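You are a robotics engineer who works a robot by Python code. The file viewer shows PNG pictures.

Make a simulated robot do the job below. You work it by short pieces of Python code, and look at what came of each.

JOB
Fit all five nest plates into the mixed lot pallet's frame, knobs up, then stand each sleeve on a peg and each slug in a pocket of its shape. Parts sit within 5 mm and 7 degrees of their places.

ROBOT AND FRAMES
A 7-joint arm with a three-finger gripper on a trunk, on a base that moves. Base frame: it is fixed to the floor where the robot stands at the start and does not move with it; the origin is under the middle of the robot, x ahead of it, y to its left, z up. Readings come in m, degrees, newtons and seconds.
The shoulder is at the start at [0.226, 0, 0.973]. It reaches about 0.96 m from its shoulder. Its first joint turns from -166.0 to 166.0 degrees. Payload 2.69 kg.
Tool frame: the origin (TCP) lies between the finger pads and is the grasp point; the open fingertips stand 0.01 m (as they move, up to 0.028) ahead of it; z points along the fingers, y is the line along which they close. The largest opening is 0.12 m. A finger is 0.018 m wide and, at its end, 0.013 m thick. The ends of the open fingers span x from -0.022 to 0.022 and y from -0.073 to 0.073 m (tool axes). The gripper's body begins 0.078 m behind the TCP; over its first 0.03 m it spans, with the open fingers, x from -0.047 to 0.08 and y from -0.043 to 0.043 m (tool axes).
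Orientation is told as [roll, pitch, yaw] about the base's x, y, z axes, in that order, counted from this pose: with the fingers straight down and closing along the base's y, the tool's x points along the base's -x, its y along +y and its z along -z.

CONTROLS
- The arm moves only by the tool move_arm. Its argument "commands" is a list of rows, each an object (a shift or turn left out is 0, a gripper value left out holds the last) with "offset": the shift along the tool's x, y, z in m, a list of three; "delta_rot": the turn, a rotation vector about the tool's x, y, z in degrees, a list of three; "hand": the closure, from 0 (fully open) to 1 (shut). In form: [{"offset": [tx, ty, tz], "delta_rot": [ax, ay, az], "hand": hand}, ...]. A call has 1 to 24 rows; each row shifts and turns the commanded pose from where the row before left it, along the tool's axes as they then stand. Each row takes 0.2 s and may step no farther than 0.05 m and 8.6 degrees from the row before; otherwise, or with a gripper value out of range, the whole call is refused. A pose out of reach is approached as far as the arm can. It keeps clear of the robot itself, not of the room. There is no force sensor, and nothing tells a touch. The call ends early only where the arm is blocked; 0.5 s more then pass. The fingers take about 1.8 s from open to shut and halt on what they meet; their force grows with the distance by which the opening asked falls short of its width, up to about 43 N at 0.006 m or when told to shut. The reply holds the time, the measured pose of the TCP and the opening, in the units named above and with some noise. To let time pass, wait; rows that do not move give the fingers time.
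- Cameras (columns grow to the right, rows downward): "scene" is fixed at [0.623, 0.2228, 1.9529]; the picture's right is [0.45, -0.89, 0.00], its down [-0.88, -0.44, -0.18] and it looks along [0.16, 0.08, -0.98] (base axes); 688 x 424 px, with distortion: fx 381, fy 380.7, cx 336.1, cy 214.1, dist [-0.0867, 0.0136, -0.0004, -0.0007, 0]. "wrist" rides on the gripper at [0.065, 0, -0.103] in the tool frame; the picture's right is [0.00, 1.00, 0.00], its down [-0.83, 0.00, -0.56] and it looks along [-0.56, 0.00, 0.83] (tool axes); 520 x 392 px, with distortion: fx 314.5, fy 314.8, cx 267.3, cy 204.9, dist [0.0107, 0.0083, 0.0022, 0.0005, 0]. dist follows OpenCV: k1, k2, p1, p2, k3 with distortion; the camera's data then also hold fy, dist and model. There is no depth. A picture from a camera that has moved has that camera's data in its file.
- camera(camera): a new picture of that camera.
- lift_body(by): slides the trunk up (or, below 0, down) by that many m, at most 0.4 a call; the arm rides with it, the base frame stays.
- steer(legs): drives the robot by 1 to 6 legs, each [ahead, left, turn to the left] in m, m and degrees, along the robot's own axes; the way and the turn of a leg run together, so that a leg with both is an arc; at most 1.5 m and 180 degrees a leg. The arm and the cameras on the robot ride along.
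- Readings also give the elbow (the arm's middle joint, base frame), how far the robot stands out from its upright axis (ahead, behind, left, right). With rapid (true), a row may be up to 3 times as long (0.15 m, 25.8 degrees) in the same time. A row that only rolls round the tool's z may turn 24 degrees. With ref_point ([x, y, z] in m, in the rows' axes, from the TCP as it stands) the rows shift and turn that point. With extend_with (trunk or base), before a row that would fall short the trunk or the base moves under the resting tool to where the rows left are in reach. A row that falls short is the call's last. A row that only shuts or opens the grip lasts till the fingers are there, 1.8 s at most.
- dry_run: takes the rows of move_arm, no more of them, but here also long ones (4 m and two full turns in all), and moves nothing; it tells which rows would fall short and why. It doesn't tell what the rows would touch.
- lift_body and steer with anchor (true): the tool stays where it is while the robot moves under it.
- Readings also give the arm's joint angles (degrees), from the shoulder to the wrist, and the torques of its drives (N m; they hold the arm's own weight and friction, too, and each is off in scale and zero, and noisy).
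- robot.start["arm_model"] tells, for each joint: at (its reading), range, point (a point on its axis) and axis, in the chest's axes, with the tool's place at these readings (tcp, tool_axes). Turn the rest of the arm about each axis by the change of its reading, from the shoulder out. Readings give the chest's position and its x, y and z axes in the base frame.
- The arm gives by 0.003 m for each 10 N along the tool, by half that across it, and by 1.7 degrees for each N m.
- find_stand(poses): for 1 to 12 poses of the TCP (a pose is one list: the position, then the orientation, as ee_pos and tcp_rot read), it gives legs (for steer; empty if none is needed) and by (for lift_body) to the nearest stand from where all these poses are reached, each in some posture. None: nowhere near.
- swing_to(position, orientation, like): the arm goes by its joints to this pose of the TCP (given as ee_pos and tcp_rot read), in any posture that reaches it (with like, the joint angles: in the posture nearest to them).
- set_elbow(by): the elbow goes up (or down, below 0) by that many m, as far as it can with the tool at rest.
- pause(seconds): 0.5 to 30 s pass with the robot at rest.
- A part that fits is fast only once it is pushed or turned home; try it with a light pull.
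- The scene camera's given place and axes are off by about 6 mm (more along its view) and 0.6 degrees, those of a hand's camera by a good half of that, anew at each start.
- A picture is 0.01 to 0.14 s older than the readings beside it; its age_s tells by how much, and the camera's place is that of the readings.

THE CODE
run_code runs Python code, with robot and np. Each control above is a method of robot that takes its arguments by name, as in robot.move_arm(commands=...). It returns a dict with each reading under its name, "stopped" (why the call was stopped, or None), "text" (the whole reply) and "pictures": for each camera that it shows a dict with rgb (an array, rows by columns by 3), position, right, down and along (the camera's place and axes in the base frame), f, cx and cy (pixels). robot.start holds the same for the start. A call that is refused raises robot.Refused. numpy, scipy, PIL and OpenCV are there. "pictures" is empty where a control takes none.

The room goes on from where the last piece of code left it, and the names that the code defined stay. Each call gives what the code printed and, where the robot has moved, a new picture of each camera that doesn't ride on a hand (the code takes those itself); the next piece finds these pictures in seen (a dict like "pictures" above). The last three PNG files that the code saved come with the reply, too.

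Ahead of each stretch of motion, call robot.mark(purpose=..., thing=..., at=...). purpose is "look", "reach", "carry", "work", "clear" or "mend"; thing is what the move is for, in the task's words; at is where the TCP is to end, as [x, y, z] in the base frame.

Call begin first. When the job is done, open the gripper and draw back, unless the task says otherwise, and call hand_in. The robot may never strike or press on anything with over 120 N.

Request:
begin()

```text
The code runs in /workdir/runs/start0.
clock: 0.0
ee_pos: [0.5744, -0.0115, 1.0749]
tcp_rot: [0.1, 0.0, 0.0]
grip_width: 0.1201
joint angles: [63.4, 113.5, -51.7, 107.2, -52.6, 115.2, -119.3]
joint torques: [-0.68, 17.12, 5.55, -1.62, 0.01, 0.1, 0.02]
elbow: [0.3967, -0.2757, 1.1372]
trunk travel left (down, up): [-0.55, 0.063]
robot x, y, heading: [0.001, 0.0019, 0.2]
stands out: [0.623, 0.306, 0.306, 0.341]
chest position: [0.1263, -0.0004, 0.9731]
chest axes: [[1.0, 0.0, 0.0], [0.0, 1.0, 0.0], [0.0, 0.0, 1.0]]
at 0 s; pictures: scene
```

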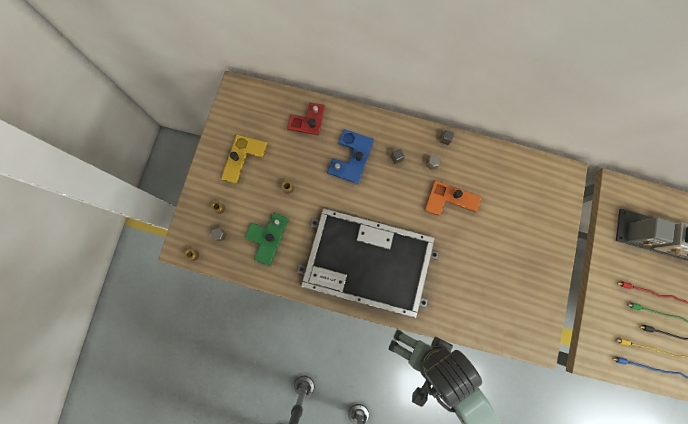

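```python
import json, cv2
from PIL import Image
print(robot.start.keys())
for k,v in robot.start.items():
    if k!='pictures': print(k, v)
p=robot.start['pictures']['scene']
print({k:v for k,v in p.items() if k!='rgb'})
rgb=p['rgb']
im=Image.fromarray(rgb).crop((150,50,510,330)).resize((1440,1120),Image.LANCZOS); im.save('s0.png')
r=robot.camera(camera='wrist')
w=r['pictures']['wrist']
print({k:v for k,v in w.items() if k!='rgb'})
Image.fromarray(w['rgb']).resize((1040,784),Image.LANCZOS).save('w0.png')
```

```text
dict_keys(['stopped', 'text', 'clock', 'ee_pos', 'tcp_rot', 'grip_width', 'joint angles', 'joint torques', 'elbow', 'trunk travel left (down, up)', 'robot x, y, heading', 'stands out', 'chest position', 'chest axes', 'pictures', 'arm_model'])
stopped None
text clock: 0.0
ee_pos: [0.5744, -0.0115, 1.0749]
tcp_rot: [0.1, 0.0, 0.0]
grip_width: 0.1201
joint angles: [63.4, 113.5, -51.7, 107.2, -52.6, 115.2, -119.3]
joint torques: [-0.68, 17.12, 5.55, -1.62, 0.01, 0.1, 0.02]
elbow: [0.3967, -0.2757, 1.1372]
trunk travel left (down, up): [-0.55, 0.063]
robot x, y, heading: [0.001, 0.0019, 0.2]
stands out: [0.623, 0.306, 0.306, 0.341]
chest position: [0.1263, -0.0004, 0.9731]
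chest axes: [[1.0, 0.0, 0.0], [0.0, 1.0, 0.0], [0.0, 0.0, 1.0]]
clock 0.0
ee_pos [0.5744, -0.0115, 1.0749]
tcp_rot [0.1, 0.0, 0.0]
grip_width 0.1201
joint angles [63.4, 113.5, -51.7, 107.2, -52.6, 115.2, -119.3]
joint torques [-0.68, 17.12, 5.55, -1.62, 0.01, 0.1, 0.02]
elbow [0.3967, -0.2757, 1.1372]
trunk travel left (down, up) [-0.55, 0.063]
robot x, y, heading [0.001, 0.0019, 0.2]
stands out [0.623, 0.306, 0.306, 0.341]
chest position [0.1263, -0.0004, 0.9731]
chest axes [[1.0, 0.0, 0.0], [0.0, 1.0, 0.0], [0.0, 0.0, 1.0]]
arm_model {'at': [63.4, 113.54, -51.66, 107.18, -52.63, 115.16, -119.28], 'range': [[-164.0, 164.0], [-66.0, 124.0], [-147.0, 147.0], [2.0, 147.0], [-164.0, 164.0], [-115.0, 115.0], [-172.0, 172.0]], 'point': [[0.1, 0.0, 0.1], [0.1, 0.0, 0.0], [0.1443, -0.0885, 0.0431], [0.2686, -0.2749, 0.1638], [0.3396, -0.2056, 0.2322], [0.448, -0.0124, 0.3364], [0.448, -0.0124, 0.2664]], 'axis': [[0.0, 0.0, -1.0], [-0.8941, -0.4478, 0.0], [0.4106, -0.8197, 0.3993], [-0.6949, 0.0022, 0.7191], [0.4428, 0.7893, 0.4254], [-0.8721, 0.4893, -0.0002], [0.0003, 0.0001, -1.0]], 'slides': [False, False, False, False, False, False, False], 'tcp': [0.4481, -0.0124, 0.101], 'tool_axes': [[-1.0, 0.0002, -0.0003], [0.0002, 1.0, 0.0001], [0.0003, 0.0001, -1.0]]}
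{'position': array([0.623 , 0.2228, 1.9529]), 'right': array([ 0.4516, -0.8922,  0.    ]), 'down': array([-0.8782, -0.4445, -0.1767]), 'along': array([ 0.1576,  0.0798, -0.9843]), 'f': 381.0, 'cx': 336.1, 'cy': 214.1, 'fy': 380.7, 'dist': array([-0.0867,  0.0136, -0.0004, -0.0007,  0.    ]), 'model': 'radial', 'age_s': 0.046}
{'position': array([ 0.5097, -0.0141,  1.1765]), 'right': array([-3.1e-03,  1.0e+00,  3.0e-04]), 'down': array([0.8318, 0.0024, 0.5551]), 'along': array([ 0.5551,  0.002 , -0.8318]), 'f': 314.5, 'cx': 267.3, 'cy': 204.9, 'fy': 314.8, 'dist': array([0.0107, 0.0083, 0.0022, 0.0005, 0.    ]), 'model': 'radial', 'age_s': 0.053}
at 0 s; pictures: s0.png, w0.png
```

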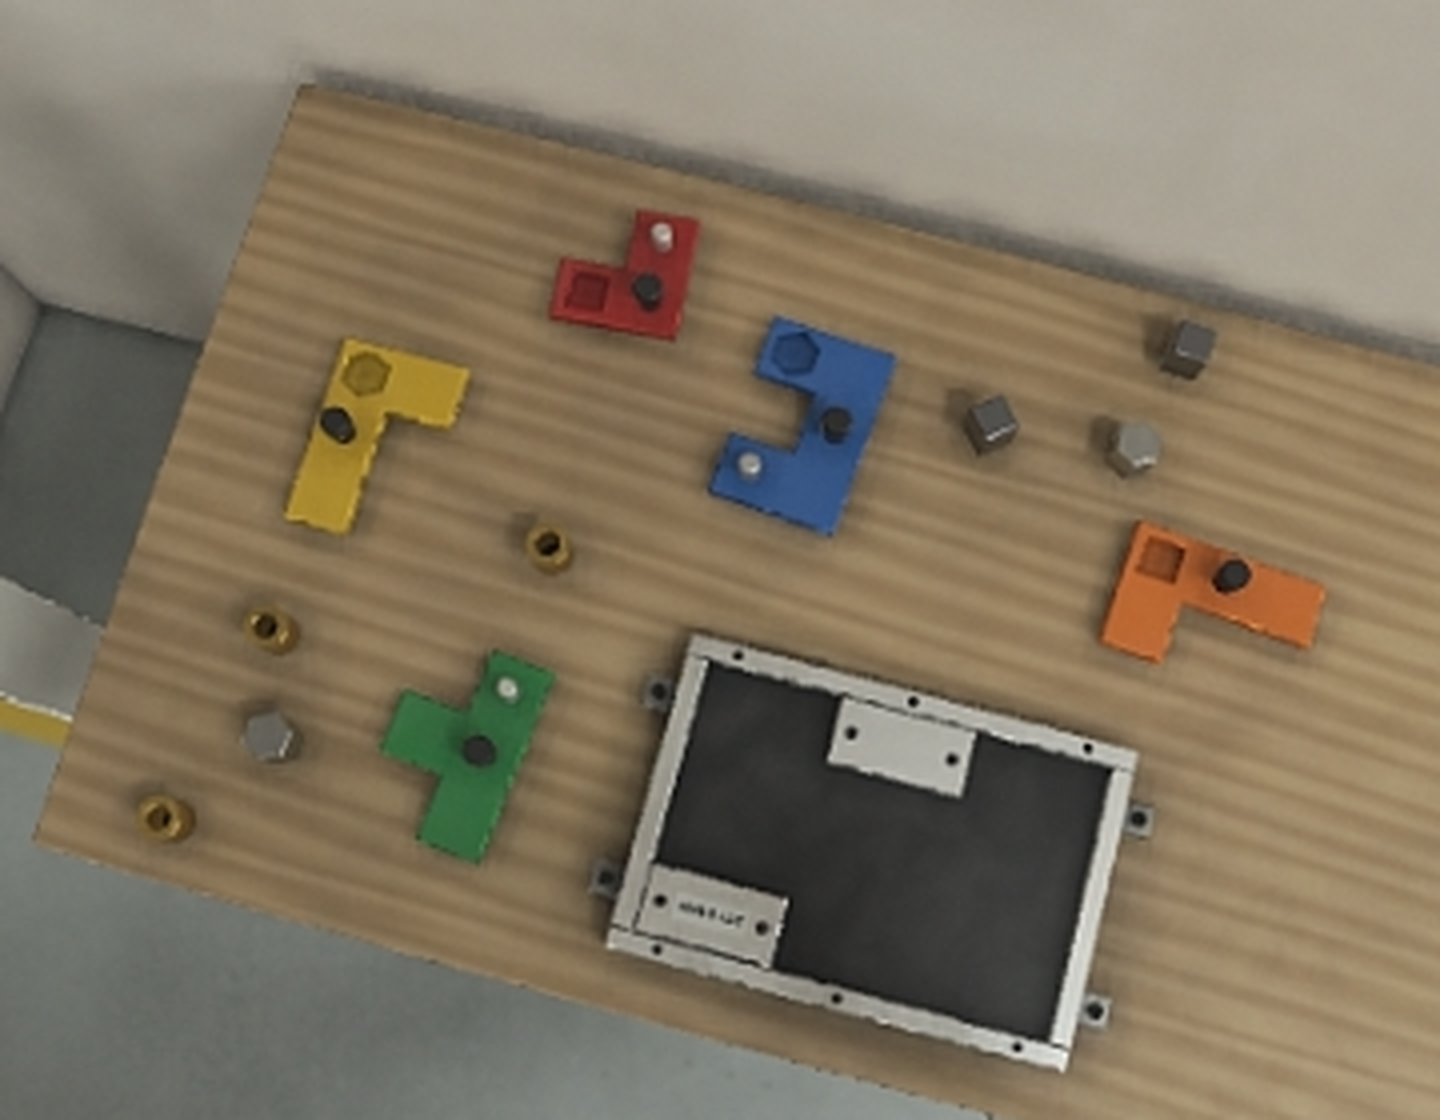

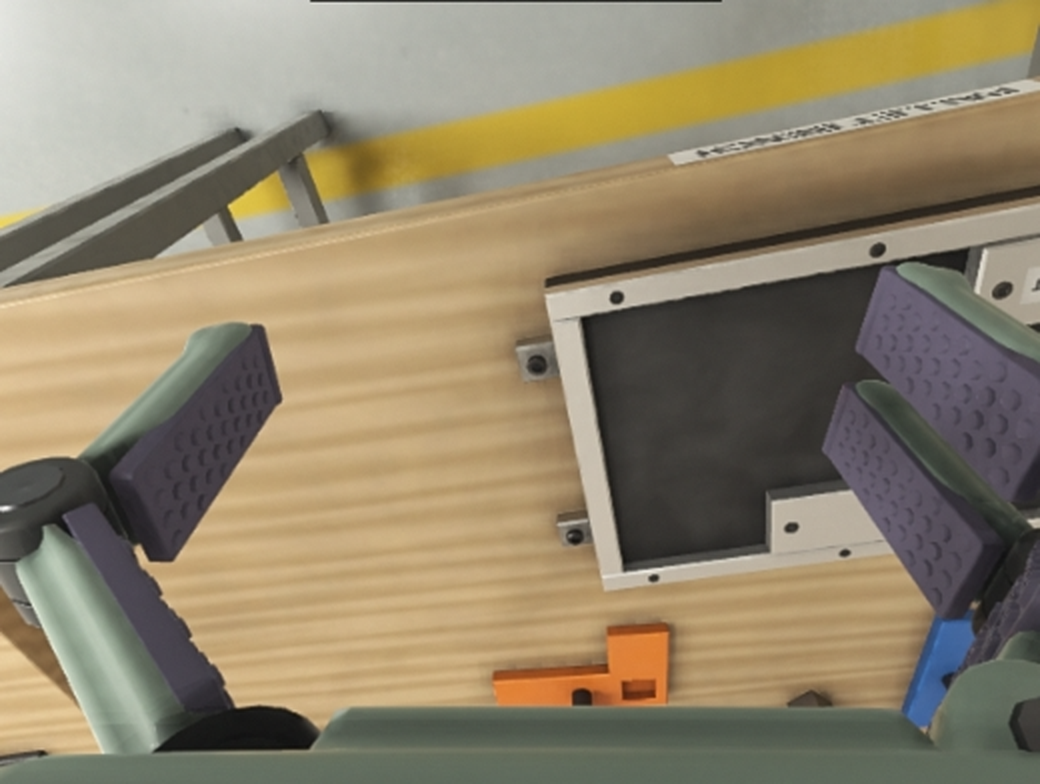

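```python
from scipy.spatial.transform import Rotation as Rot
from scipy.optimize import least_squares
def K(c): return np.array([[c['f'],0,c['cx']],[0,c['fy'],c['cy']],[0,0,1.]])
def Rc(c):
    M=np.array([c['right'],c['down'],c['along']]).T
    U,S,Vt=np.linalg.svd(M); return U@Vt
def rays(c,uv):
    uv=np.array(uv,float).reshape(-1,1,2)
    n=cv2.undistortPointsIter(uv,K(c),np.array(c['dist'],float),None,None,(3,50,1e-10)).reshape(-1,2)
    d=np.c_[n,np.ones(len(n))]@Rc(c).T
    return d
def onz(c,uv,z):
    d=rays(c,uv); p=np.array(c['position'])
    t=(z-p[2])/d[:,2]
    return p+d*t[:,None]
def proj(c,P):
    P=np.array(P,float).reshape(-1,3)
    q=(P-np.array(c['position']))@Rc(c)
    x=q[:,0]/q[:,2]; y=q[:,1]/q[:,2]
    k1,k2,p1,p2,k3=c['dist']; r2=x*x+y*y
    f=1+k1*r2+k2*r2*r2+k3*r2**3
    xd=x*f+2*p1*x*y+p2*(r2+2*x*x); yd=y*f+p1*(r2+2*y*y)+2*p2*x*y
    return np.c_[c['f']*xd+c['cx'],c['fy']*yd+c['cy']]
def tri(obs):
    A=np.zeros((3,3));b=np.zeros(3)
    for c,uv in obs:
        d=rays(c,uv)[0]; d/=np.linalg.norm(d); M=np.eye(3)-np.outer(d,d)
        A+=M;b+=M@np.array(c['position'])
    X=np.linalg.solve(A,b)
    return X,[np.round(proj(c,X)[0]-np.array(uv),2) for c,uv in obs]
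def snap(name,n=6):
    acc=[];pos=[];ax=[]
    for i in range(n):
        r=robot.camera(camera=name); c=r['pictures'][name]; acc.append(c['rgb'].astype(np.float32)); pos.append(c['position']); ax.append([c['right'],c['down'],c['along']])
    c=dict(c); c['rgb']=np.mean(acc,0); c['position']=np.mean(pos,0); a=np.mean(ax,0); c['right'],c['down'],c['along']=a
    c['sd']=np.std(pos,0)
    return c
def save(name,img,scale=1,box=None):
    im=Image.fromarray(np.clip(img,0,255).astype(np.uint8))
    if box: im=im.crop(box)
    if scale!=1: im=im.resize((int(im.width*scale),int(im.height*scale)),Image.BICUBIC)
    im.save(name)
S0=snap('scene',10); W0=snap('wrist',8)
print(W0['sd'],W0['position'])
r=robot.camera(camera='wrist'); print(r['text'])
def s(u,v): return ((u+.5)/4-.5+150,(v+.5)/4-.5+50)
def w_(u,v): return ((u+.5)/2-.5,(v+.5)/2-.5)
for a,b in [((1017,1047),(616,297)),((836,998),(877,249)),((1088,748),(654,578)),((913,702),(845,553)),((952,760),(791,527)),((762,928),(1002,290)),((1095,1010),(537,365)),((1139,819),(574,535)),((1102,643),(668,626)),((1160,661),(609,629)),((1309,648),(495,676))]:
    print(tri([(S0,s(*a)),(W0,w_(*b))]))
save('s0.png',S0['rgb'],4,(150,50,510,330))
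```

```text
[0. 0. 0.] [ 0.5097 -0.0141  1.1765]
taken
(array([0.63431646, 0.02385533, 0.89309427]), [array([-0.78,  0.15]), array([-1.8 ,  1.39])])
(array([0.61019063, 0.1466822 , 0.8882317 ]), [array([ 0.12, -0.08]), array([ 0.32, -0.36])])
(array([0.84492588, 0.06593569, 0.8821073 ]), [array([-0.94, -0.01]), array([-1.72,  0.86])])
(array([0.81886896, 0.19009603, 0.88230307]), [array([-0.4,  0.1]), array([-0.79,  0.5 ])])
(array([0.7934107 , 0.14782266, 0.88498209]), [array([-0.51,  0.11]), array([-1.  ,  0.63])])
(array([0.63027883, 0.21321356, 0.88790271]), [array([ 0.26, -0.19]), array([ 0.77, -0.77])])
(array([ 0.68136261, -0.01555902,  0.87755923]), [array([-1.28, -0.06]), array([-2.86,  1.46])])
(array([0.81780462, 0.01038086, 0.86904258]), [array([-1.14, -0.11]), array([-2.16,  0.95])])
(array([0.92366875, 0.08720192, 0.86132114]), [array([-1.41, -0.01]), array([-2.34,  1.15])])
(array([0.93242203, 0.04246926, 0.85731443]), [array([-1.29, -0.11]), array([-2.14,  0.95])])
(array([ 0.99147511, -0.05125381,  0.85954486]), [array([-1.76, -0.46]), array([-2.96,  1.03])])
at 0 s; pictures: s0.png
```

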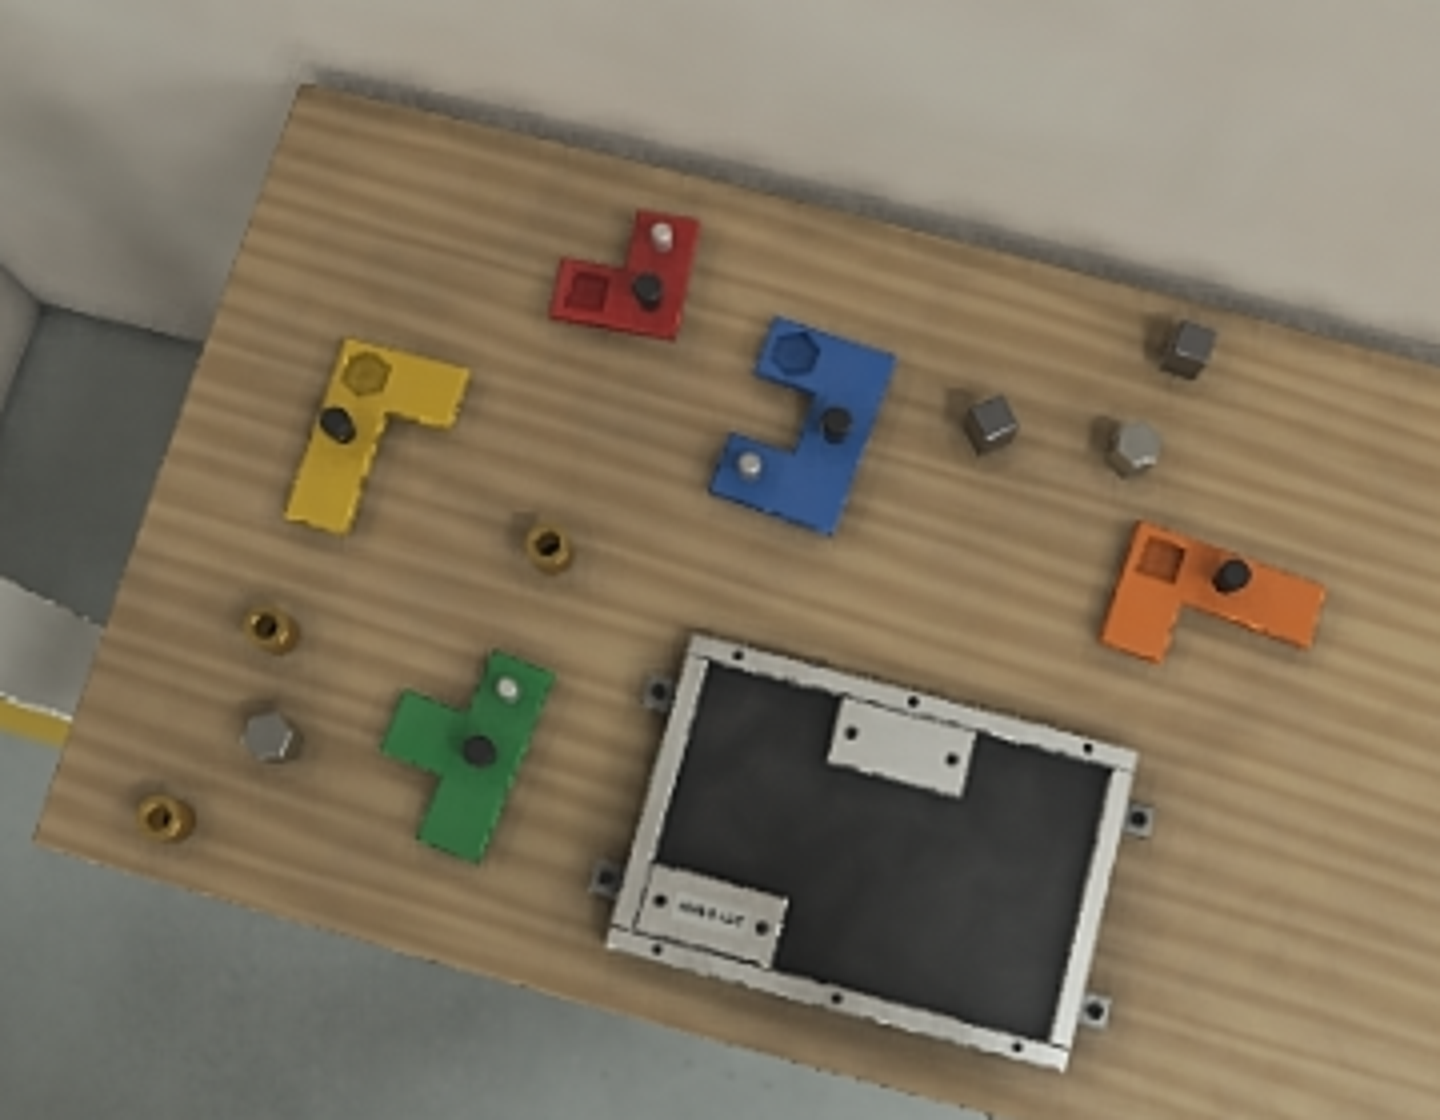

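```python
def ortho(c,z,x0,x1,y0,y1,res=0.001,grid=0.05,org=None,ang=0):
    # image up=+x, left=+y  (optionally in a frame org/ang)
    xs=np.arange(x1,x0,-res); ys=np.arange(y1,y0,-res)
    X,Y=np.meshgrid(xs,ys,indexing='ij')
    if org is not None:
        ca,sa=np.cos(np.radians(ang)),np.sin(np.radians(ang))
        X,Y=org[0]+ca*X-sa*Y, org[1]+sa*X+ca*Y
    uv=proj(c,np.c_[X.ravel(),Y.ravel(),np.full(X.size,z)]).astype(np.float32)
    img=cv2.remap(np.clip(c['rgb'],0,255).astype(np.uint8),uv[:,0].reshape(X.shape),uv[:,1].reshape(X.shape),cv2.INTER_CUBIC)
    if grid:
        for x in np.arange(np.ceil(x0/grid)*grid,x1,grid):
            r=int(round((x1-x)/res)); cv2.putText(img,'%.2f'%x,(2,r),0,0.4,(255,255,255),1)
            for y in np.arange(np.ceil(y0/grid)*grid,y1,grid):
                cc=int(round((y1-y)/res)); cv2.drawMarker(img,(cc,r),(0,255,255),cv2.MARKER_CROSS,5,1)
        for y in np.arange(np.ceil(y0/grid)*grid,y1,grid):
            cc=int(round((y1-y)/res)); cv2.putText(img,'%.2f'%y,(cc-12,12),0,0.4,(255,255,255),1)
    return img
save('o0.png',ortho(S0,0.865,0.35,1.25,-0.25,0.85,0.0008))
save('sfull.png',S0['rgb'],2)
```

```text
at 0 s; pictures: o0.png, sfull.png
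```

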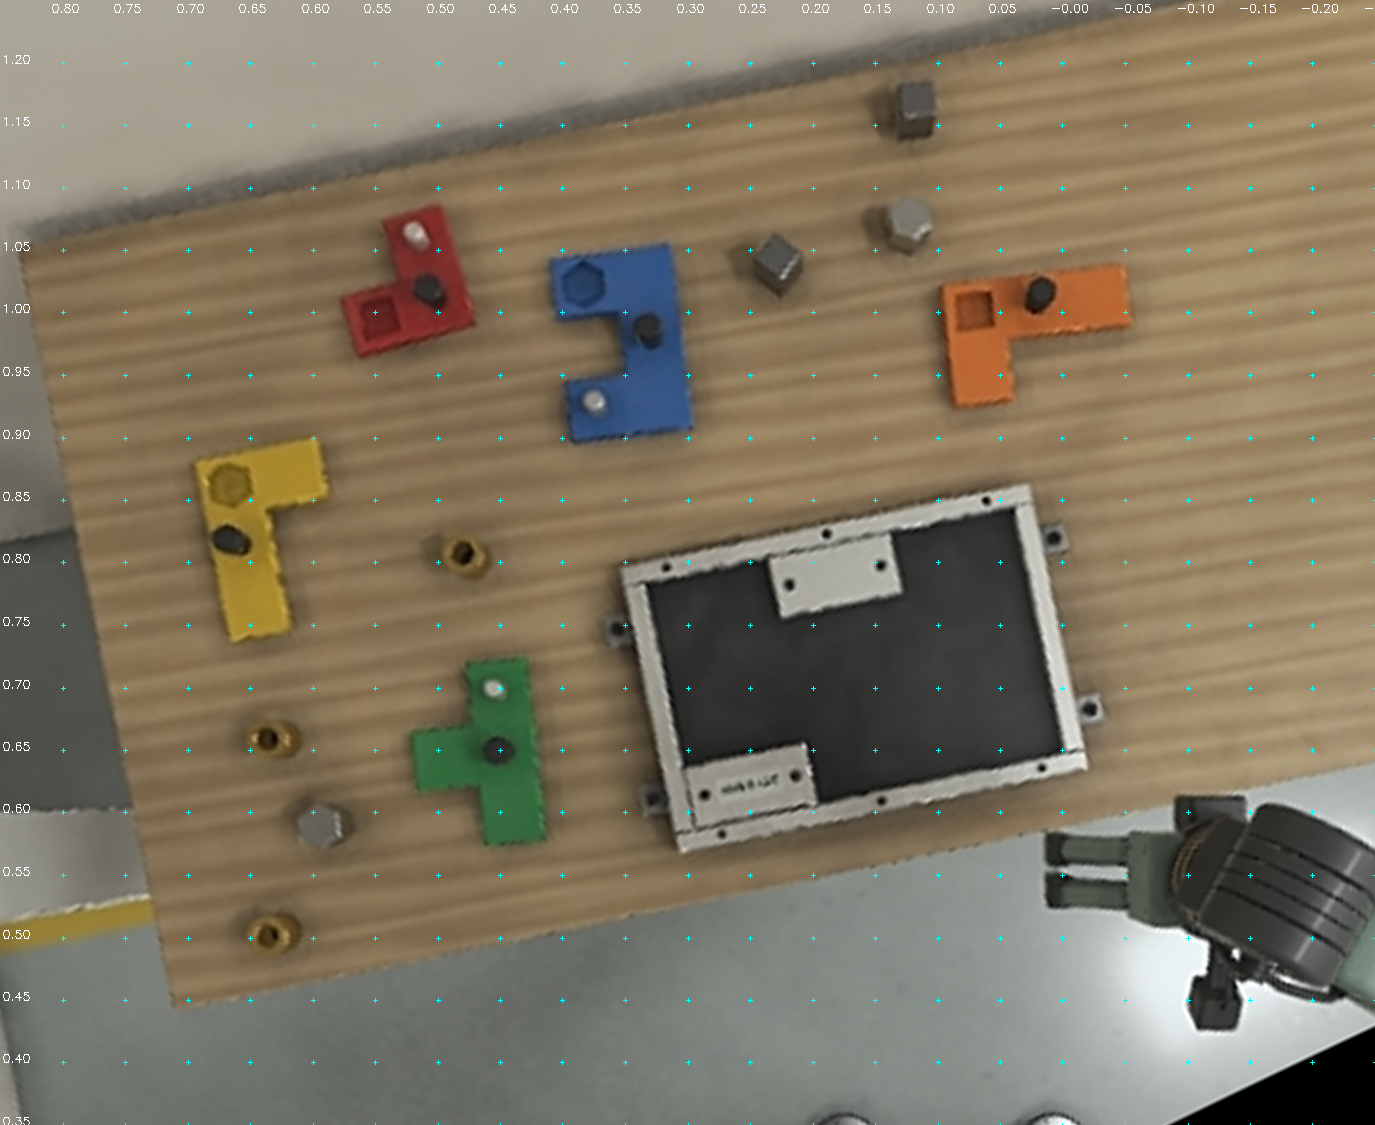

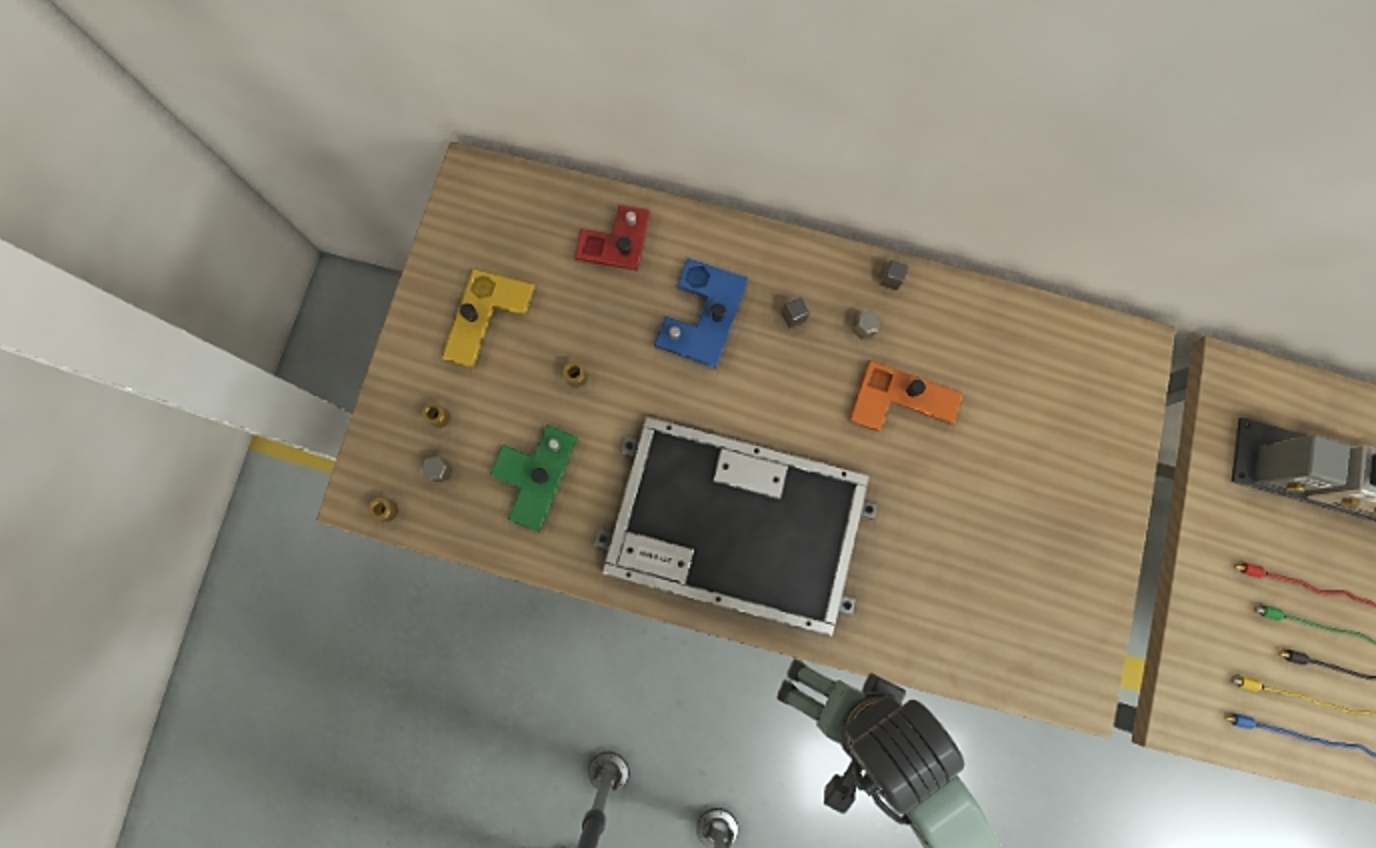

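```python
pieces={'red':{(0,1):'peg',(1,1):'knob',(1,0):'sq'},
'blue':{(0,0):'hex',(0,1):'',(1,1):'knob',(2,1):'',(2,0):'peg'},
'orange':{(0,0):'sq',(0,1):'knob',(0,2):'',(1,0):''},
'yellow':{(0,0):'hex',(0,1):'',(1,0):'knob',(2,0):''},
'green':{(0,1):'peg',(1,1):'knob',(2,1):'',(1,0):''}}
free={(r,c) for r in range(4) for c in range(6)}-{(0,2),(0,3),(3,0),(3,1)}
def rot(p,k):
    for _ in range(k): p={(-c,r):v for (r,c),v in p.items()}  # CCW seen from above
    return p
sols=[]
def solve(fr,left,cur):
    if not left: sols.append(cur); return
    t=min(fr)
    for n in left:
        for k in range(4):
            p=rot(pieces[n],k); a=min(p)
            q={(r-a[0]+t[0],c-a[1]+t[1]):v for (r,c),v in p.items()}
            if set(q)<=fr: solve(fr-set(q),[m for m in left if m!=n],cur+[(n,k,q)])
solve(free,list(pieces),[])
for s_ in sols:
    g=[['##     ']*6 for _ in range(4)]
    for n,k,q in s_:
        for (r,c),v in q.items(): g[r][c]=(n[0].upper()+':'+v).ljust(7)
    print([(n,k*90) for n,k,q in s_]); print('\n'.join(' '.join(x) for x in g))
th=np.radians(11.4)
def tuv(P): P=np.atleast_2d(P); return np.c_[P[:,0]*np.cos(th)+P[:,1]*np.sin(th),-P[:,0]*np.sin(th)+P[:,1]*np.cos(th)]
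print('wall floor',tuv(onz(S0,[(160,126.5),(200,135),(125,219),(62,420)],0)))
print('table',tuv(onz(S0,[(225,71),(159,259),(586,163),(555,367)],0.85)))
print('poles',onz(S0,[(304,385),(358,413)],0))
save('a.png',S0['rgb'],4,(230,300,530,424))
save('b.png',S0['rgb'],4,(0,60,260,300))
```

```text
[('blue', 180), ('red', 180), ('orange', 270), ('green', 180), ('yellow', 180)]
B:      B:peg   ##      ##      R:knob  R:sq   
B:knob  O:      O:sq    G:      R:peg   Y:     
B:      B:hex   O:knob  G:knob  G:      Y:knob 
##      ##      O:      G:peg   Y:      Y:hex  
wall floor [[ 1.20909556  1.26402867]
 [ 1.21912672  1.02615208]
 [ 0.66702551  1.26619103]
 [-0.39886082  1.24242623]]
table [[ 1.20169702  0.6172366 ]
 [ 0.57784347  0.61323563]
 [ 1.21187649 -0.56571455]
 [ 0.5835846  -0.57438396]]
poles [[ 0.10455008  0.13648039  0.        ]
 [ 0.10507598 -0.15929137  0.        ]]
at 0 s; pictures: a.png, b.png
```

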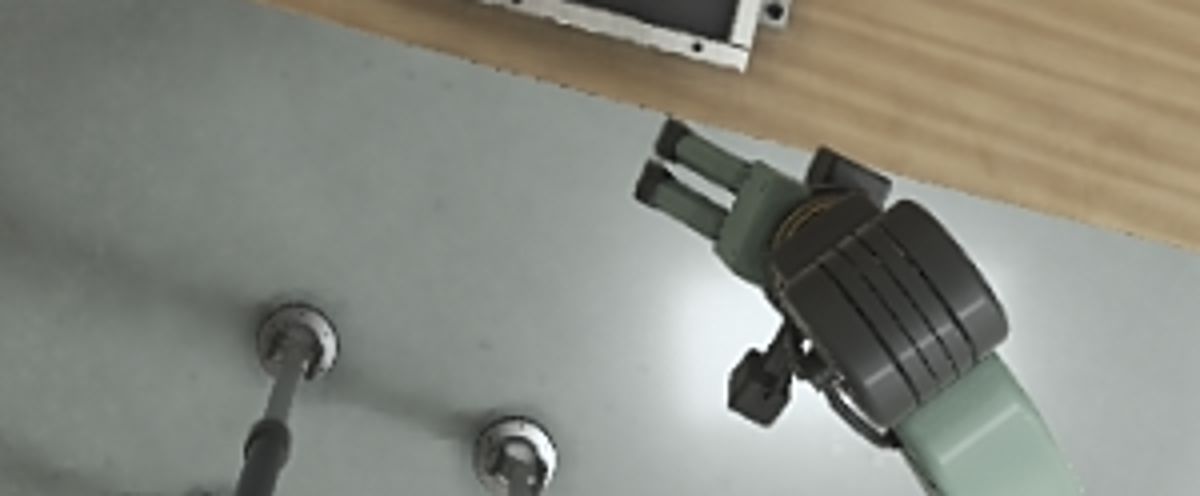

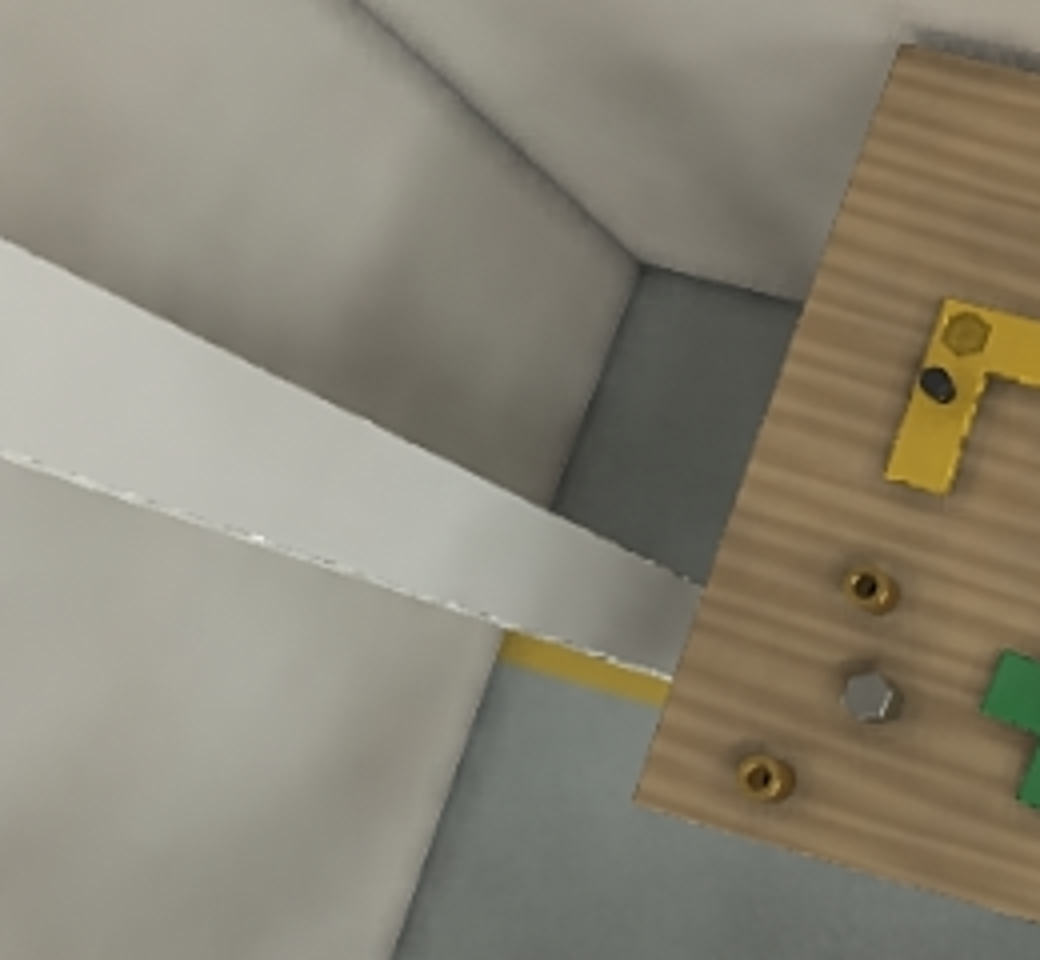

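```python
AM=robot.start['arm_model']
q0=np.array(AM['at']); JP=np.array(AM['point']); JA=np.array(AM['axis']); JA/=np.linalg.norm(JA,axis=1)[:,None]
JR=np.array(AM['range']); T0p=np.array(AM['tcp']); T0R=np.array(AM['tool_axes']).T
R0=np.diag([-1.,1,-1])
def RPY(rpy): return Rot.from_euler('xyz',rpy,degrees=True).as_matrix()@R0
def toRPY(R): return Rot.from_matrix(R@R0.T).as_euler('xyz',degrees=True)
def fk(q):
    R=np.eye(3); t=np.zeros(3); pts=[]
    for i in range(7):
        pts.append(R@JP[i]+t)
        Ri=Rot.from_rotvec(JA[i]*np.radians(q[i]-q0[i])).as_matrix()
        t=t+R@(JP[i]-Ri@JP[i]); R=R@Ri
    return R@T0p+t,R@T0R,np.array(pts)
def ik(p,R,qs,chest,head):
    Rz=Rot.from_euler('z',head,degrees=True).as_matrix()
    pl=Rz.T@(np.array(p)-chest); Rl=Rz.T@R
    def f(q):
        a,b,_=fk(q); return np.r_[(a-pl)*1000,Rot.from_matrix(b@Rl.T).as_rotvec()*300,(q-qs)*0.003]
    r=least_squares(f,np.clip(qs,JR[:,0]+.01,JR[:,1]-.01),bounds=(JR[:,0],JR[:,1]))
    return r.x,np.linalg.norm(r.fun[:6]),Rz@fk(r.x)[2][3]+chest
def xy(u,v): return np.array([u*np.cos(th)-v*np.sin(th),u*np.sin(th)+v*np.cos(th)])
ub,vb=0.235,0.12
chest=np.r_[xy(ub+0.126,vb),1.033]
def cell(r,c): return xy(0.733+(1.5-r)*0.05,0.018+(2.5-c)*0.05)
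seq=[('blue',(0.98,0.33),5),('B',cell(1,0),-168.6),('green',(0.65,0.447),-177),('G',cell(2,3),11.4),('red',(1.01,0.505),15.5),('R',cell(0,4),-168.6),('orange',(1.01,0.02),-174),('O',cell(2,2),-258.6),('yellow',(0.812,0.655),-214),('Y',cell(2,5),-34),('sl',(0.505,0.625),-34),('peg',cell(3,3),11.4),('hex',(1.065,0.123),-60)]
q=q0.copy(); pp=np.array([0.767,0.265]); yy=11.4
for n,p_,y in seq:
    for a in np.linspace(0,1,7)[1:]:
        q,e,el=ik(np.r_[pp+(np.array(p_)-pp)*a,1.0],RPY([0,0,yy+(y-yy)*a]),q,chest,11.4)
    q2,e2,el2=ik(np.r_[p_,0.9],RPY([0,0,y]),q,chest,11.4)
    print(n,np.round(q),round(e,1),np.round(el,2),np.round(q2),round(e2,1),np.round(el2,2))
    pp=np.array(p_);yy=y
print(xy(ub,vb))
print(robot.find_stand(poses=[[*p_,0.92,0,0,((y+180)%360)-180] for n,p_,y in seq[:12]])['text'])
```

```text
blue [  40.  105.  -78.   79.  -77.  105. -131.] 0.0 [0.75 0.07 1.14] [  43.   98.  -83.   86.  -83.   97. -129.] 0.0 [0.75 0.05 1.09]
B [ 77. 124. -64. 131. -48.  84.  60.] 0.0 [ 0.57 -0.04  1.25] [ 73. 121. -79. 140. -62.  73.  65.] 0.0 [ 0.61 -0.04  1.22]
green [ 42. 124. -68. 127. -50.  85.  98.] 0.0 [0.7  0.09 1.25] [ 38. 120. -82. 135. -63.  74. 104.] 0.0 [0.72 0.1  1.22]
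G [  90.   92.  -51.  134.  -59.  115. -128.] 0.0 [ 0.53 -0.14  1.07] [  94.   82.  -66.  143.  -75.  111. -130.] 0.0 [ 0.5  -0.14  1.  ]
red [  10.  105.  -82.   49.  -83.  106. -143.] 0.0 [0.77 0.25 1.13] [  14.   97.  -85.   59.  -86.   98. -139.] 0.0 [0.79 0.23 1.08]
R [ 94. 119. -74. 116. -58.  90.  27.] 0.0 [ 0.5  -0.1   1.21] [ 92. 113. -85. 124. -68.  82.  31.] 0.0 [ 0.52 -0.11  1.17]
orange [ 64. 113. -92.  65. -68.  98.   8.] 0.0 [ 0.66 -0.03  1.17] [ 66. 106. -96.  73. -73.  89.  11.] 0.0 [ 0.66 -0.05  1.13]
O [106. 124. -58. 137. -45.  84. 129.] 0.0 [ 0.44 -0.08  1.25] [100. 122. -75. 146. -59.  71. 135.] 0.0 [ 0.47 -0.09  1.23]
yellow [  1. 116. -93.  72. -64.  95. 117.] 0.0 [0.74 0.3  1.19] [  2. 110. -98.  80. -69.  86. 121.] 0.0 [0.76 0.3  1.15]
Y [ 102.   93.  -56.  126.  -66.  115. -105.] 0.0 [ 0.45 -0.15  1.07] [ 106.   84.  -69.  133.  -79.  109. -107.] 0.0 [ 0.43 -0.15  1.01]
sl [ -4. 124. -81. 110. -55.  86. -18.] 0.0 [0.7  0.32 1.24] [ -7. 118. -91. 117. -65.  77. -14.] 0.0 [0.72 0.34 1.2 ]
peg [  97.   91.  -47.  141.  -53.  115. -128.] 0.0 [ 0.48 -0.15  1.06] [ 100.   81.  -62.  147.  -70.  113. -131.] 13.3 [ 0.47 -0.15  0.99]
hex [ 47. 105. -81.  54. -83. 106. -99.] 0.0 [0.73 0.04 1.13] [ 51.  97. -84.  63. -86.  98. -96.] 0.0 [0.73 0.01 1.08]
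[0.20664485 0.16408202]
legs: [[0.375, 0.3, 0.0]]
by: -0.1
at 0 s; pictures: scene
```

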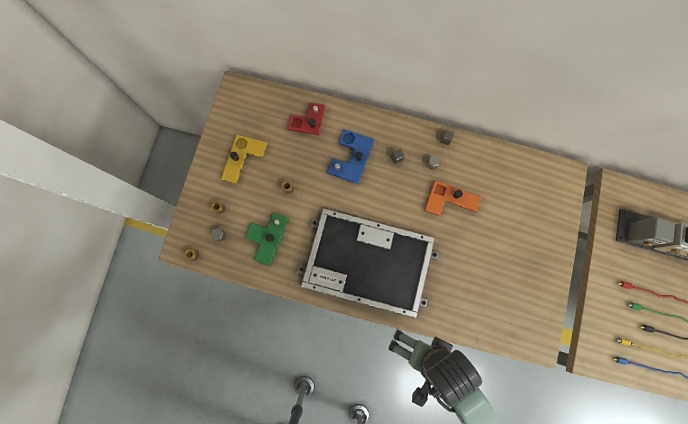

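```python
LOG=[]; PICS={}
def state(r):
    global CUR
    CUR=r
    print('t',r['clock'],'pos',r['ee_pos'],'rot',r['tcp_rot'],'w',r['grip_width'],'q',r['joint angles'],'stopped',r['stopped'])
def wpic(name,n=4,scale=2):
    c=snap('wrist',n); c['ee']=np.array(CUR['ee_pos']); c['rpy']=np.array(CUR['tcp_rot']); c['w']=CUR['grip_width']; PICS[name]=c
    save(name+'.png',c['rgb'],scale); return c
W0['ee']=np.array(robot.start['ee_pos']); W0['rpy']=np.array(robot.start['tcp_rot']); W0['w']=0.12; PICS['w0']=W0
robot.mark(purpose='reach',thing='blue nest plate',at=[0.98,0.33,0.90])
r=robot.steer(legs=[[0.19,0.21,0]])
print(r['text']); state(r)
c=wpic('w1'); print(c['position'],c['along'])
```

```text
clock: 2.5
ee_pos: [0.7637, 0.1975, 1.0752]
tcp_rot: [0.1, 0.0, 0.0]
grip_width: 0.1201
joint angles: [63.4, 113.5, -51.7, 107.2, -52.6, 115.2, -119.3]
joint torques: [-0.64, 16.76, 5.97, -1.81, 0.03, 0.09, -0.02]
elbow: [0.5843, -0.0641, 1.1361]
trunk travel left (down, up): [-0.55, 0.063]
robot x, y, heading: [0.1882, 0.2074, 0.0]
stands out: [0.623, 0.306, 0.306, 0.341]
chest position: [0.3164, 0.2096, 0.9733]
chest axes: [[1.0, 0.0002, -0.0001], [-0.0002, 1.0, -0.0002], [0.0001, 0.0002, 1.0]]
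t 2.5 pos [0.7637, 0.1975, 1.0752] rot [0.1, 0.0, 0.0] w 0.1201 q [63.4, 113.5, -51.7, 107.2, -52.6, 115.2, -119.3] stopped None
[0.7004 0.1964 1.1761] [ 0.5545  0.0024 -0.8322]
at 2 s; pictures: scene, w1.png
```

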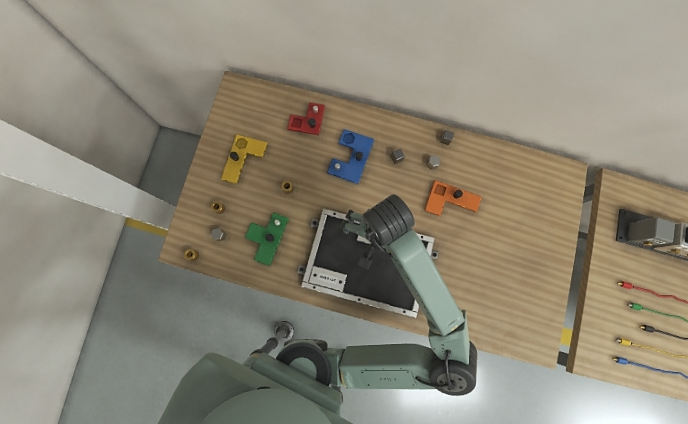

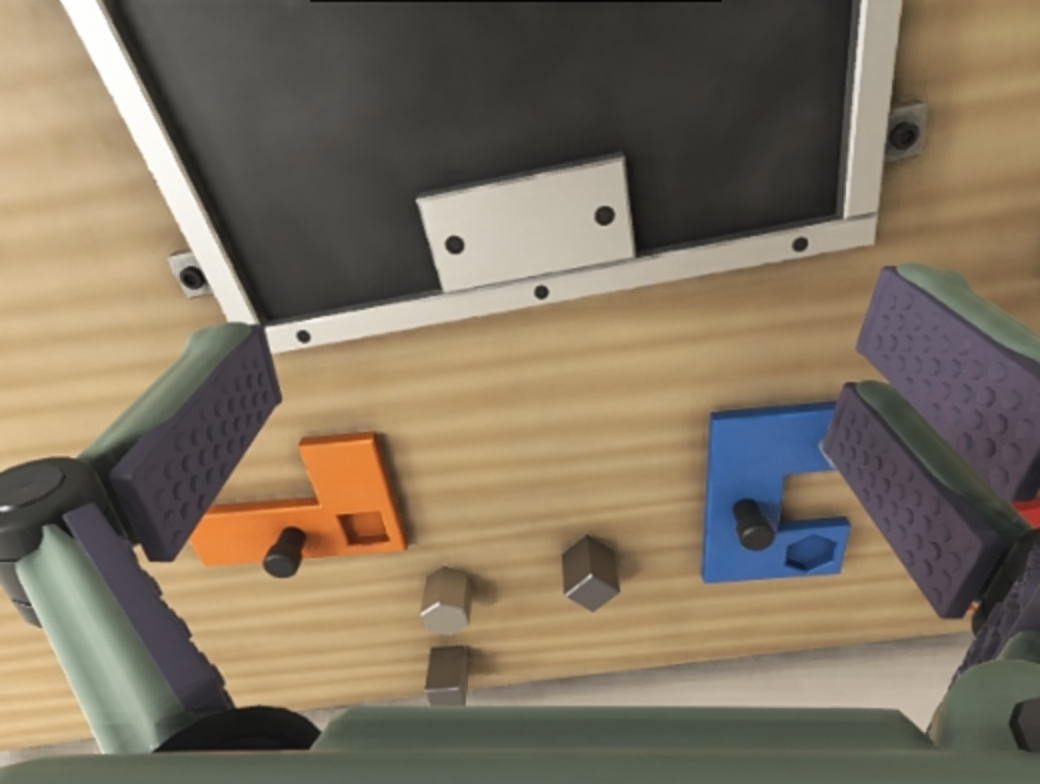

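```python
W1=PICS['w1']
save('a.png',W1['rgb'],8,(340,190,440,300))
save('b.png',W1['rgb'],5,(85,205,320,360))
save('c.png',W1['rgb'],4,(190,40,480,170))
for a,b in [((654,578),(303,337)),((845,553),(541,292)),((791,527),(455,244)),((574,535),(191,278)),((668,626),(375,433)),((609,629),(301,439))]:
    print(tri([(W0,w_(*a)),(W1,w_(*b))]))
```

```text
(array([0.85687015, 0.07138508, 0.8701822 ]), [array([-0.05,  0.08]), array([ 0.07, -0.1 ])])
(array([0.8308738 , 0.19981674, 0.86966246]), [array([ 0.16, -0.16]), array([-0.19,  0.23])])
(array([0.8051803 , 0.15678993, 0.87117196]), [array([ 0.26, -0.28]), array([-0.32,  0.4 ])])
(array([0.82835479, 0.01403252, 0.85724492]), [array([-0.2 ,  0.31]), array([ 0.3 , -0.38])])
(array([0.93651976, 0.0947256 , 0.84897947]), [array([ 0.1 , -0.18]), array([-0.15,  0.21])])
(array([0.94054703, 0.04712081, 0.84949195]), [array([-0.04,  0.07]), array([ 0.06, -0.08])])
at 2 s; pictures: a.png, b.png, c.png
```

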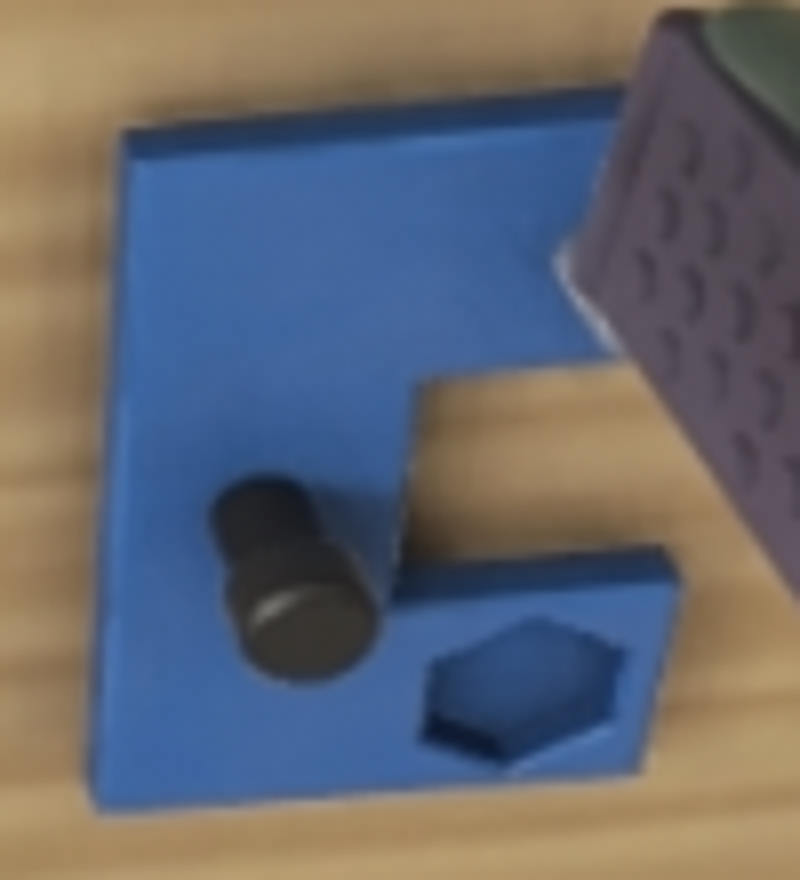

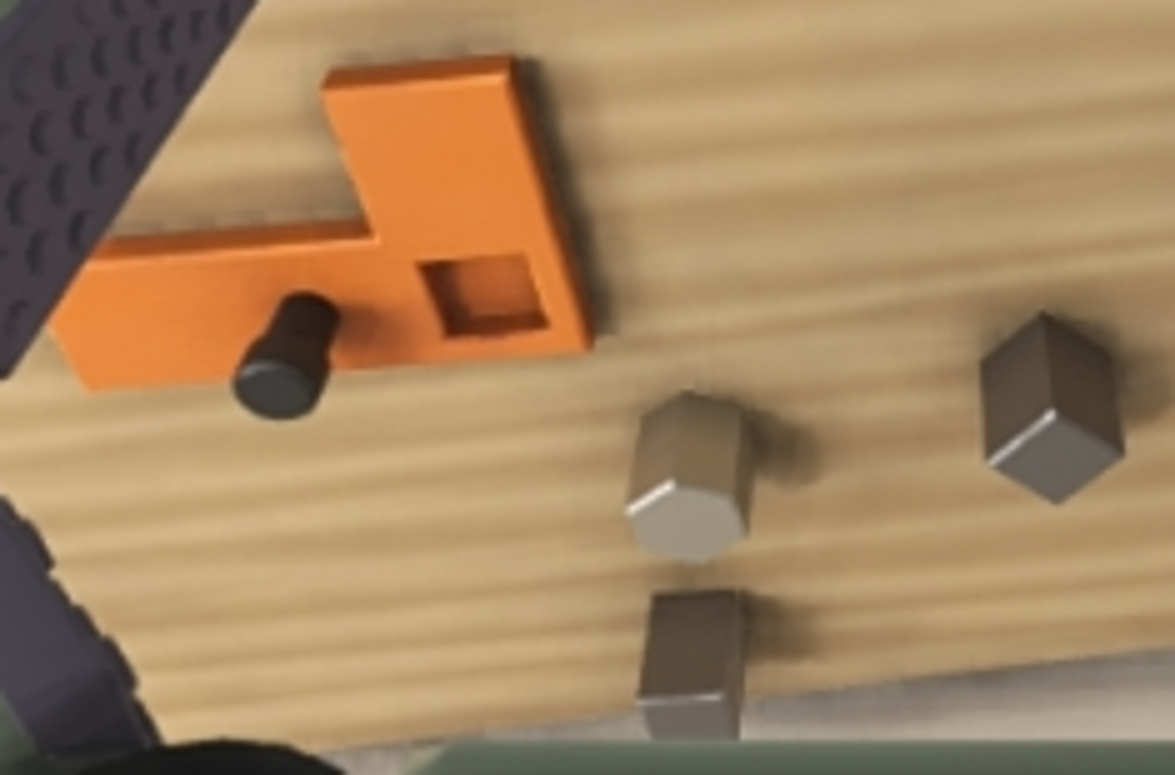

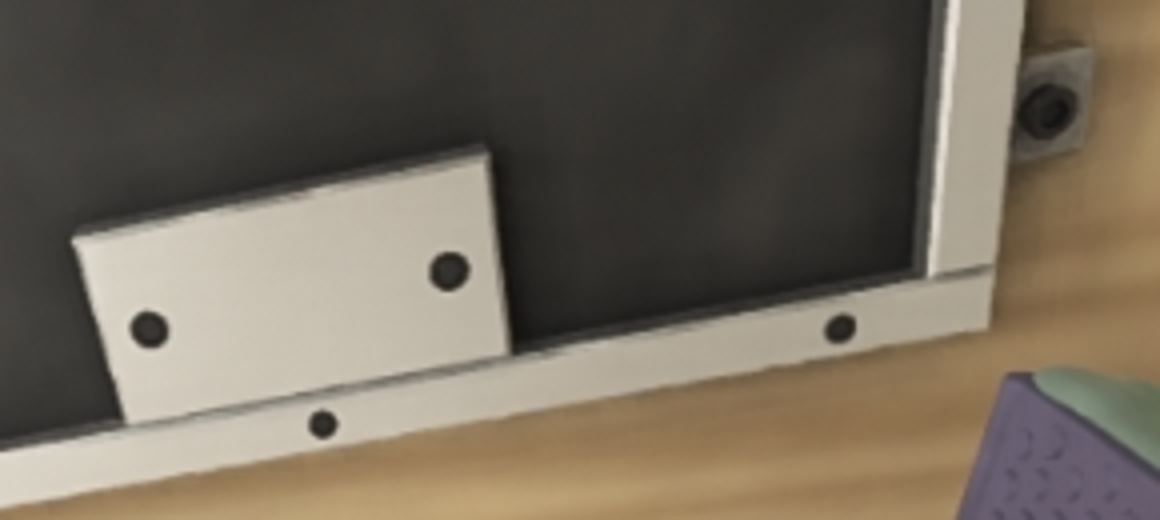

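```python
lib=r'''
from scipy.ndimage import map_coordinates, gaussian_filter, gaussian_filter1d
P={};SG={};P0={}
def par(n,v,s):
    P[n]=v;P0[n]=v;SG[n]=s
CT=np.array([[0,1,0],[-0.83,0,-0.56],[-0.56,0,0.83]],float).T
def Rz(a): a=np.radians(a); return np.array([[np.cos(a),-np.sin(a),0],[np.sin(a),np.cos(a),0],[0,0,1]])
def rv(v): return Rot.from_rotvec(np.radians(v)).as_matrix()
def g3(p,n): return np.array([p[n+'0'],p[n+'1'],p[n+'2']])
def cam(p,name):
    c=PICS[name]; d={k:c[k] for k in ('f','fy','cx','cy','dist','rgb')}
    if '_R' not in c: c['_R']=Rc(c)
    R=c['_R']; t=np.array(c['position'],float)
    k='sc' if name.startswith('s') else 'he'
    t=t+R@g3(p,k+'t'); R=R@rv(g3(p,k+'r'))
    if name+'.t0' in p: t=t+g3(p,name+'.t'); R=rv(g3(p,name+'.r'))@R
    d['position']=t; d['right'],d['down'],d['along']=R.T; d['_R']=R
    return d
def proj(c,Q):
    Q=np.array(Q,float).reshape(-1,3)
    q=(Q-np.array(c['position']))@(c['_R'] if '_R' in c else Rc(c))
    x=q[:,0]/q[:,2]; y=q[:,1]/q[:,2]
    k1,k2,p1,p2,k3=c['dist']; r2=x*x+y*y
    f=1+k1*r2+k2*r2*r2+k3*r2**3
    xd=x*f+2*p1*x*y+p2*(r2+2*x*x); yd=y*f+p1*(r2+2*y*y)+2*p2*x*y
    return np.c_[c['f']*xd+c['cx'],c['fy']*yd+c['cy']]
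def blob(img,uv,rad):
    g=img.mean(2); u,v=uv
    for it in range(4):
        ys,xs=np.mgrid[int(v-rad-2):int(v+rad+3),int(u-rad-2):int(u+rad+3)]
        if ys.min()<0 or xs.min()<0 or ys.max()>=g.shape[0] or xs.max()>=g.shape[1]: return None
        rr=np.hypot(xs-u,ys-v); a=g[ys,xs]; m=rr<=rad
        bg=np.percentile(a[m],80); lo=a[m].min()
        if bg-lo<40: return None
        w=np.clip((bg-a)/(bg-lo)-0.2,0,0.6)*m
        u,v=(w*xs).sum()/w.sum(),(w*ys).sum()/w.sum()
    return np.array([u,v])
'''
exec(lib)
PICS['s0']=S0
for i in range(3):
    par('het%d'%i,0,0.003); par('her%d'%i,0,0.35); par('sct%d'%i,0,0.008); par('scr%d'%i,0,0.6)
scr={'fr':[('s0',s(1088,748)),('w0',w_(654,578)),('w1',w_(303,337))],
'fm':[('s0',s(913,702)),('w0',w_(845,553)),('w1',w_(541,292))],
'fl':[('s0',s(738,655)),('w1',w_(800,244))],
'nr':[('s0',s(1017,1047)),('w0',w_(616,297))],
'nm':[('s0',s(836,998)),('w0',w_(877,249))],
'nl':[('s0',s(657,949))],
'b1r':[('s0',s(952,760)),('w0',w_(791,527)),('w1',w_(455,244))],
'b1l':[('s0',s(851,733)),('w1',w_(604,215))],
'b2r':[('s0',s(762,928)),('w0',w_(1002,290))],
'b2l':[('s0',s(660,901))]}
for k,o in scr.items():
    for n,uv in o:
        b=blob(PICS[n]['rgb'],uv,2.5 if n=='s0' else 6)
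        print(k,n,np.round(uv,2),b, None if b is None else np.round(tuv(onz(PICS[n],b,0.87)),4))
```

```text
fr s0 [421.62 236.62] [421.51932419 236.57804179] [[ 0.8442 -0.1069]]
fr w0 [326.75 288.75] [326.59462996 289.67397695] [[ 0.856  -0.0997]]
fr w1 [151.25 168.25] [151.30732765 167.79728571] [[ 0.8537 -0.0993]]
fm s0 [377.88 225.12] [377.8022798  224.95513429] [[0.8434 0.023 ]]
fm w0 [422.25 276.25] [421.98251014 276.09813054] [[0.8535 0.0309]]
fm w1 [270.25 145.75] [270.29056126 145.67584483] [[0.8536 0.032 ]]
fl s0 [334.12 213.38] [334.03088895 213.38944011] [[0.8425 0.1534]]
fl w1 [399.75 121.75] [399.684047   121.77253632] [[0.8535 0.1626]]
nr s0 [403.88 311.38] [403.82747795 311.28401318] [[ 0.6271 -0.1081]]
nr w0 [307.75 148.25] [307.97408968 148.45750499] [[ 0.6362 -0.0987]]
nm s0 [358.62 299.12] [358.68864943 299.17666714] [[0.6263 0.022 ]]
nm w0 [438.25 124.25] [438.47613185 124.65005541] [[0.6362 0.0319]]
nl s0 [313.88 286.88] [313.8113253  286.84757219] [[0.6257 0.152 ]]
b1r s0 [387.62 239.62] [387.58769517 239.40048412] [[ 0.8104 -0.0145]]
b1r w0 [395.25 263.25] [395.30736947 263.38609286] [[ 0.8223 -0.0053]]
b1r w1 [227.25 121.75] [226.94265624 122.01739892] [[ 0.8205 -0.0056]]
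b1l s0 [362.38 232.88] [362.33904605 232.84566732] [[0.8095 0.0601]]
b1l w1 [301.75 107.25] [301.891341   107.37499859] [[0.8206 0.0695]]
b2r s0 [340.12 281.62] [339.96510175 281.56740426] [[0.6594 0.0853]]
b2r w0 [500.75 144.75] [500.77078472 144.78761436] [[0.6709 0.0962]]
b2l s0 [314.62 274.88] [314.58404846 274.75000386] [[0.6587 0.1592]]
at 2 s; pictures: none, as the robot has not moved
```

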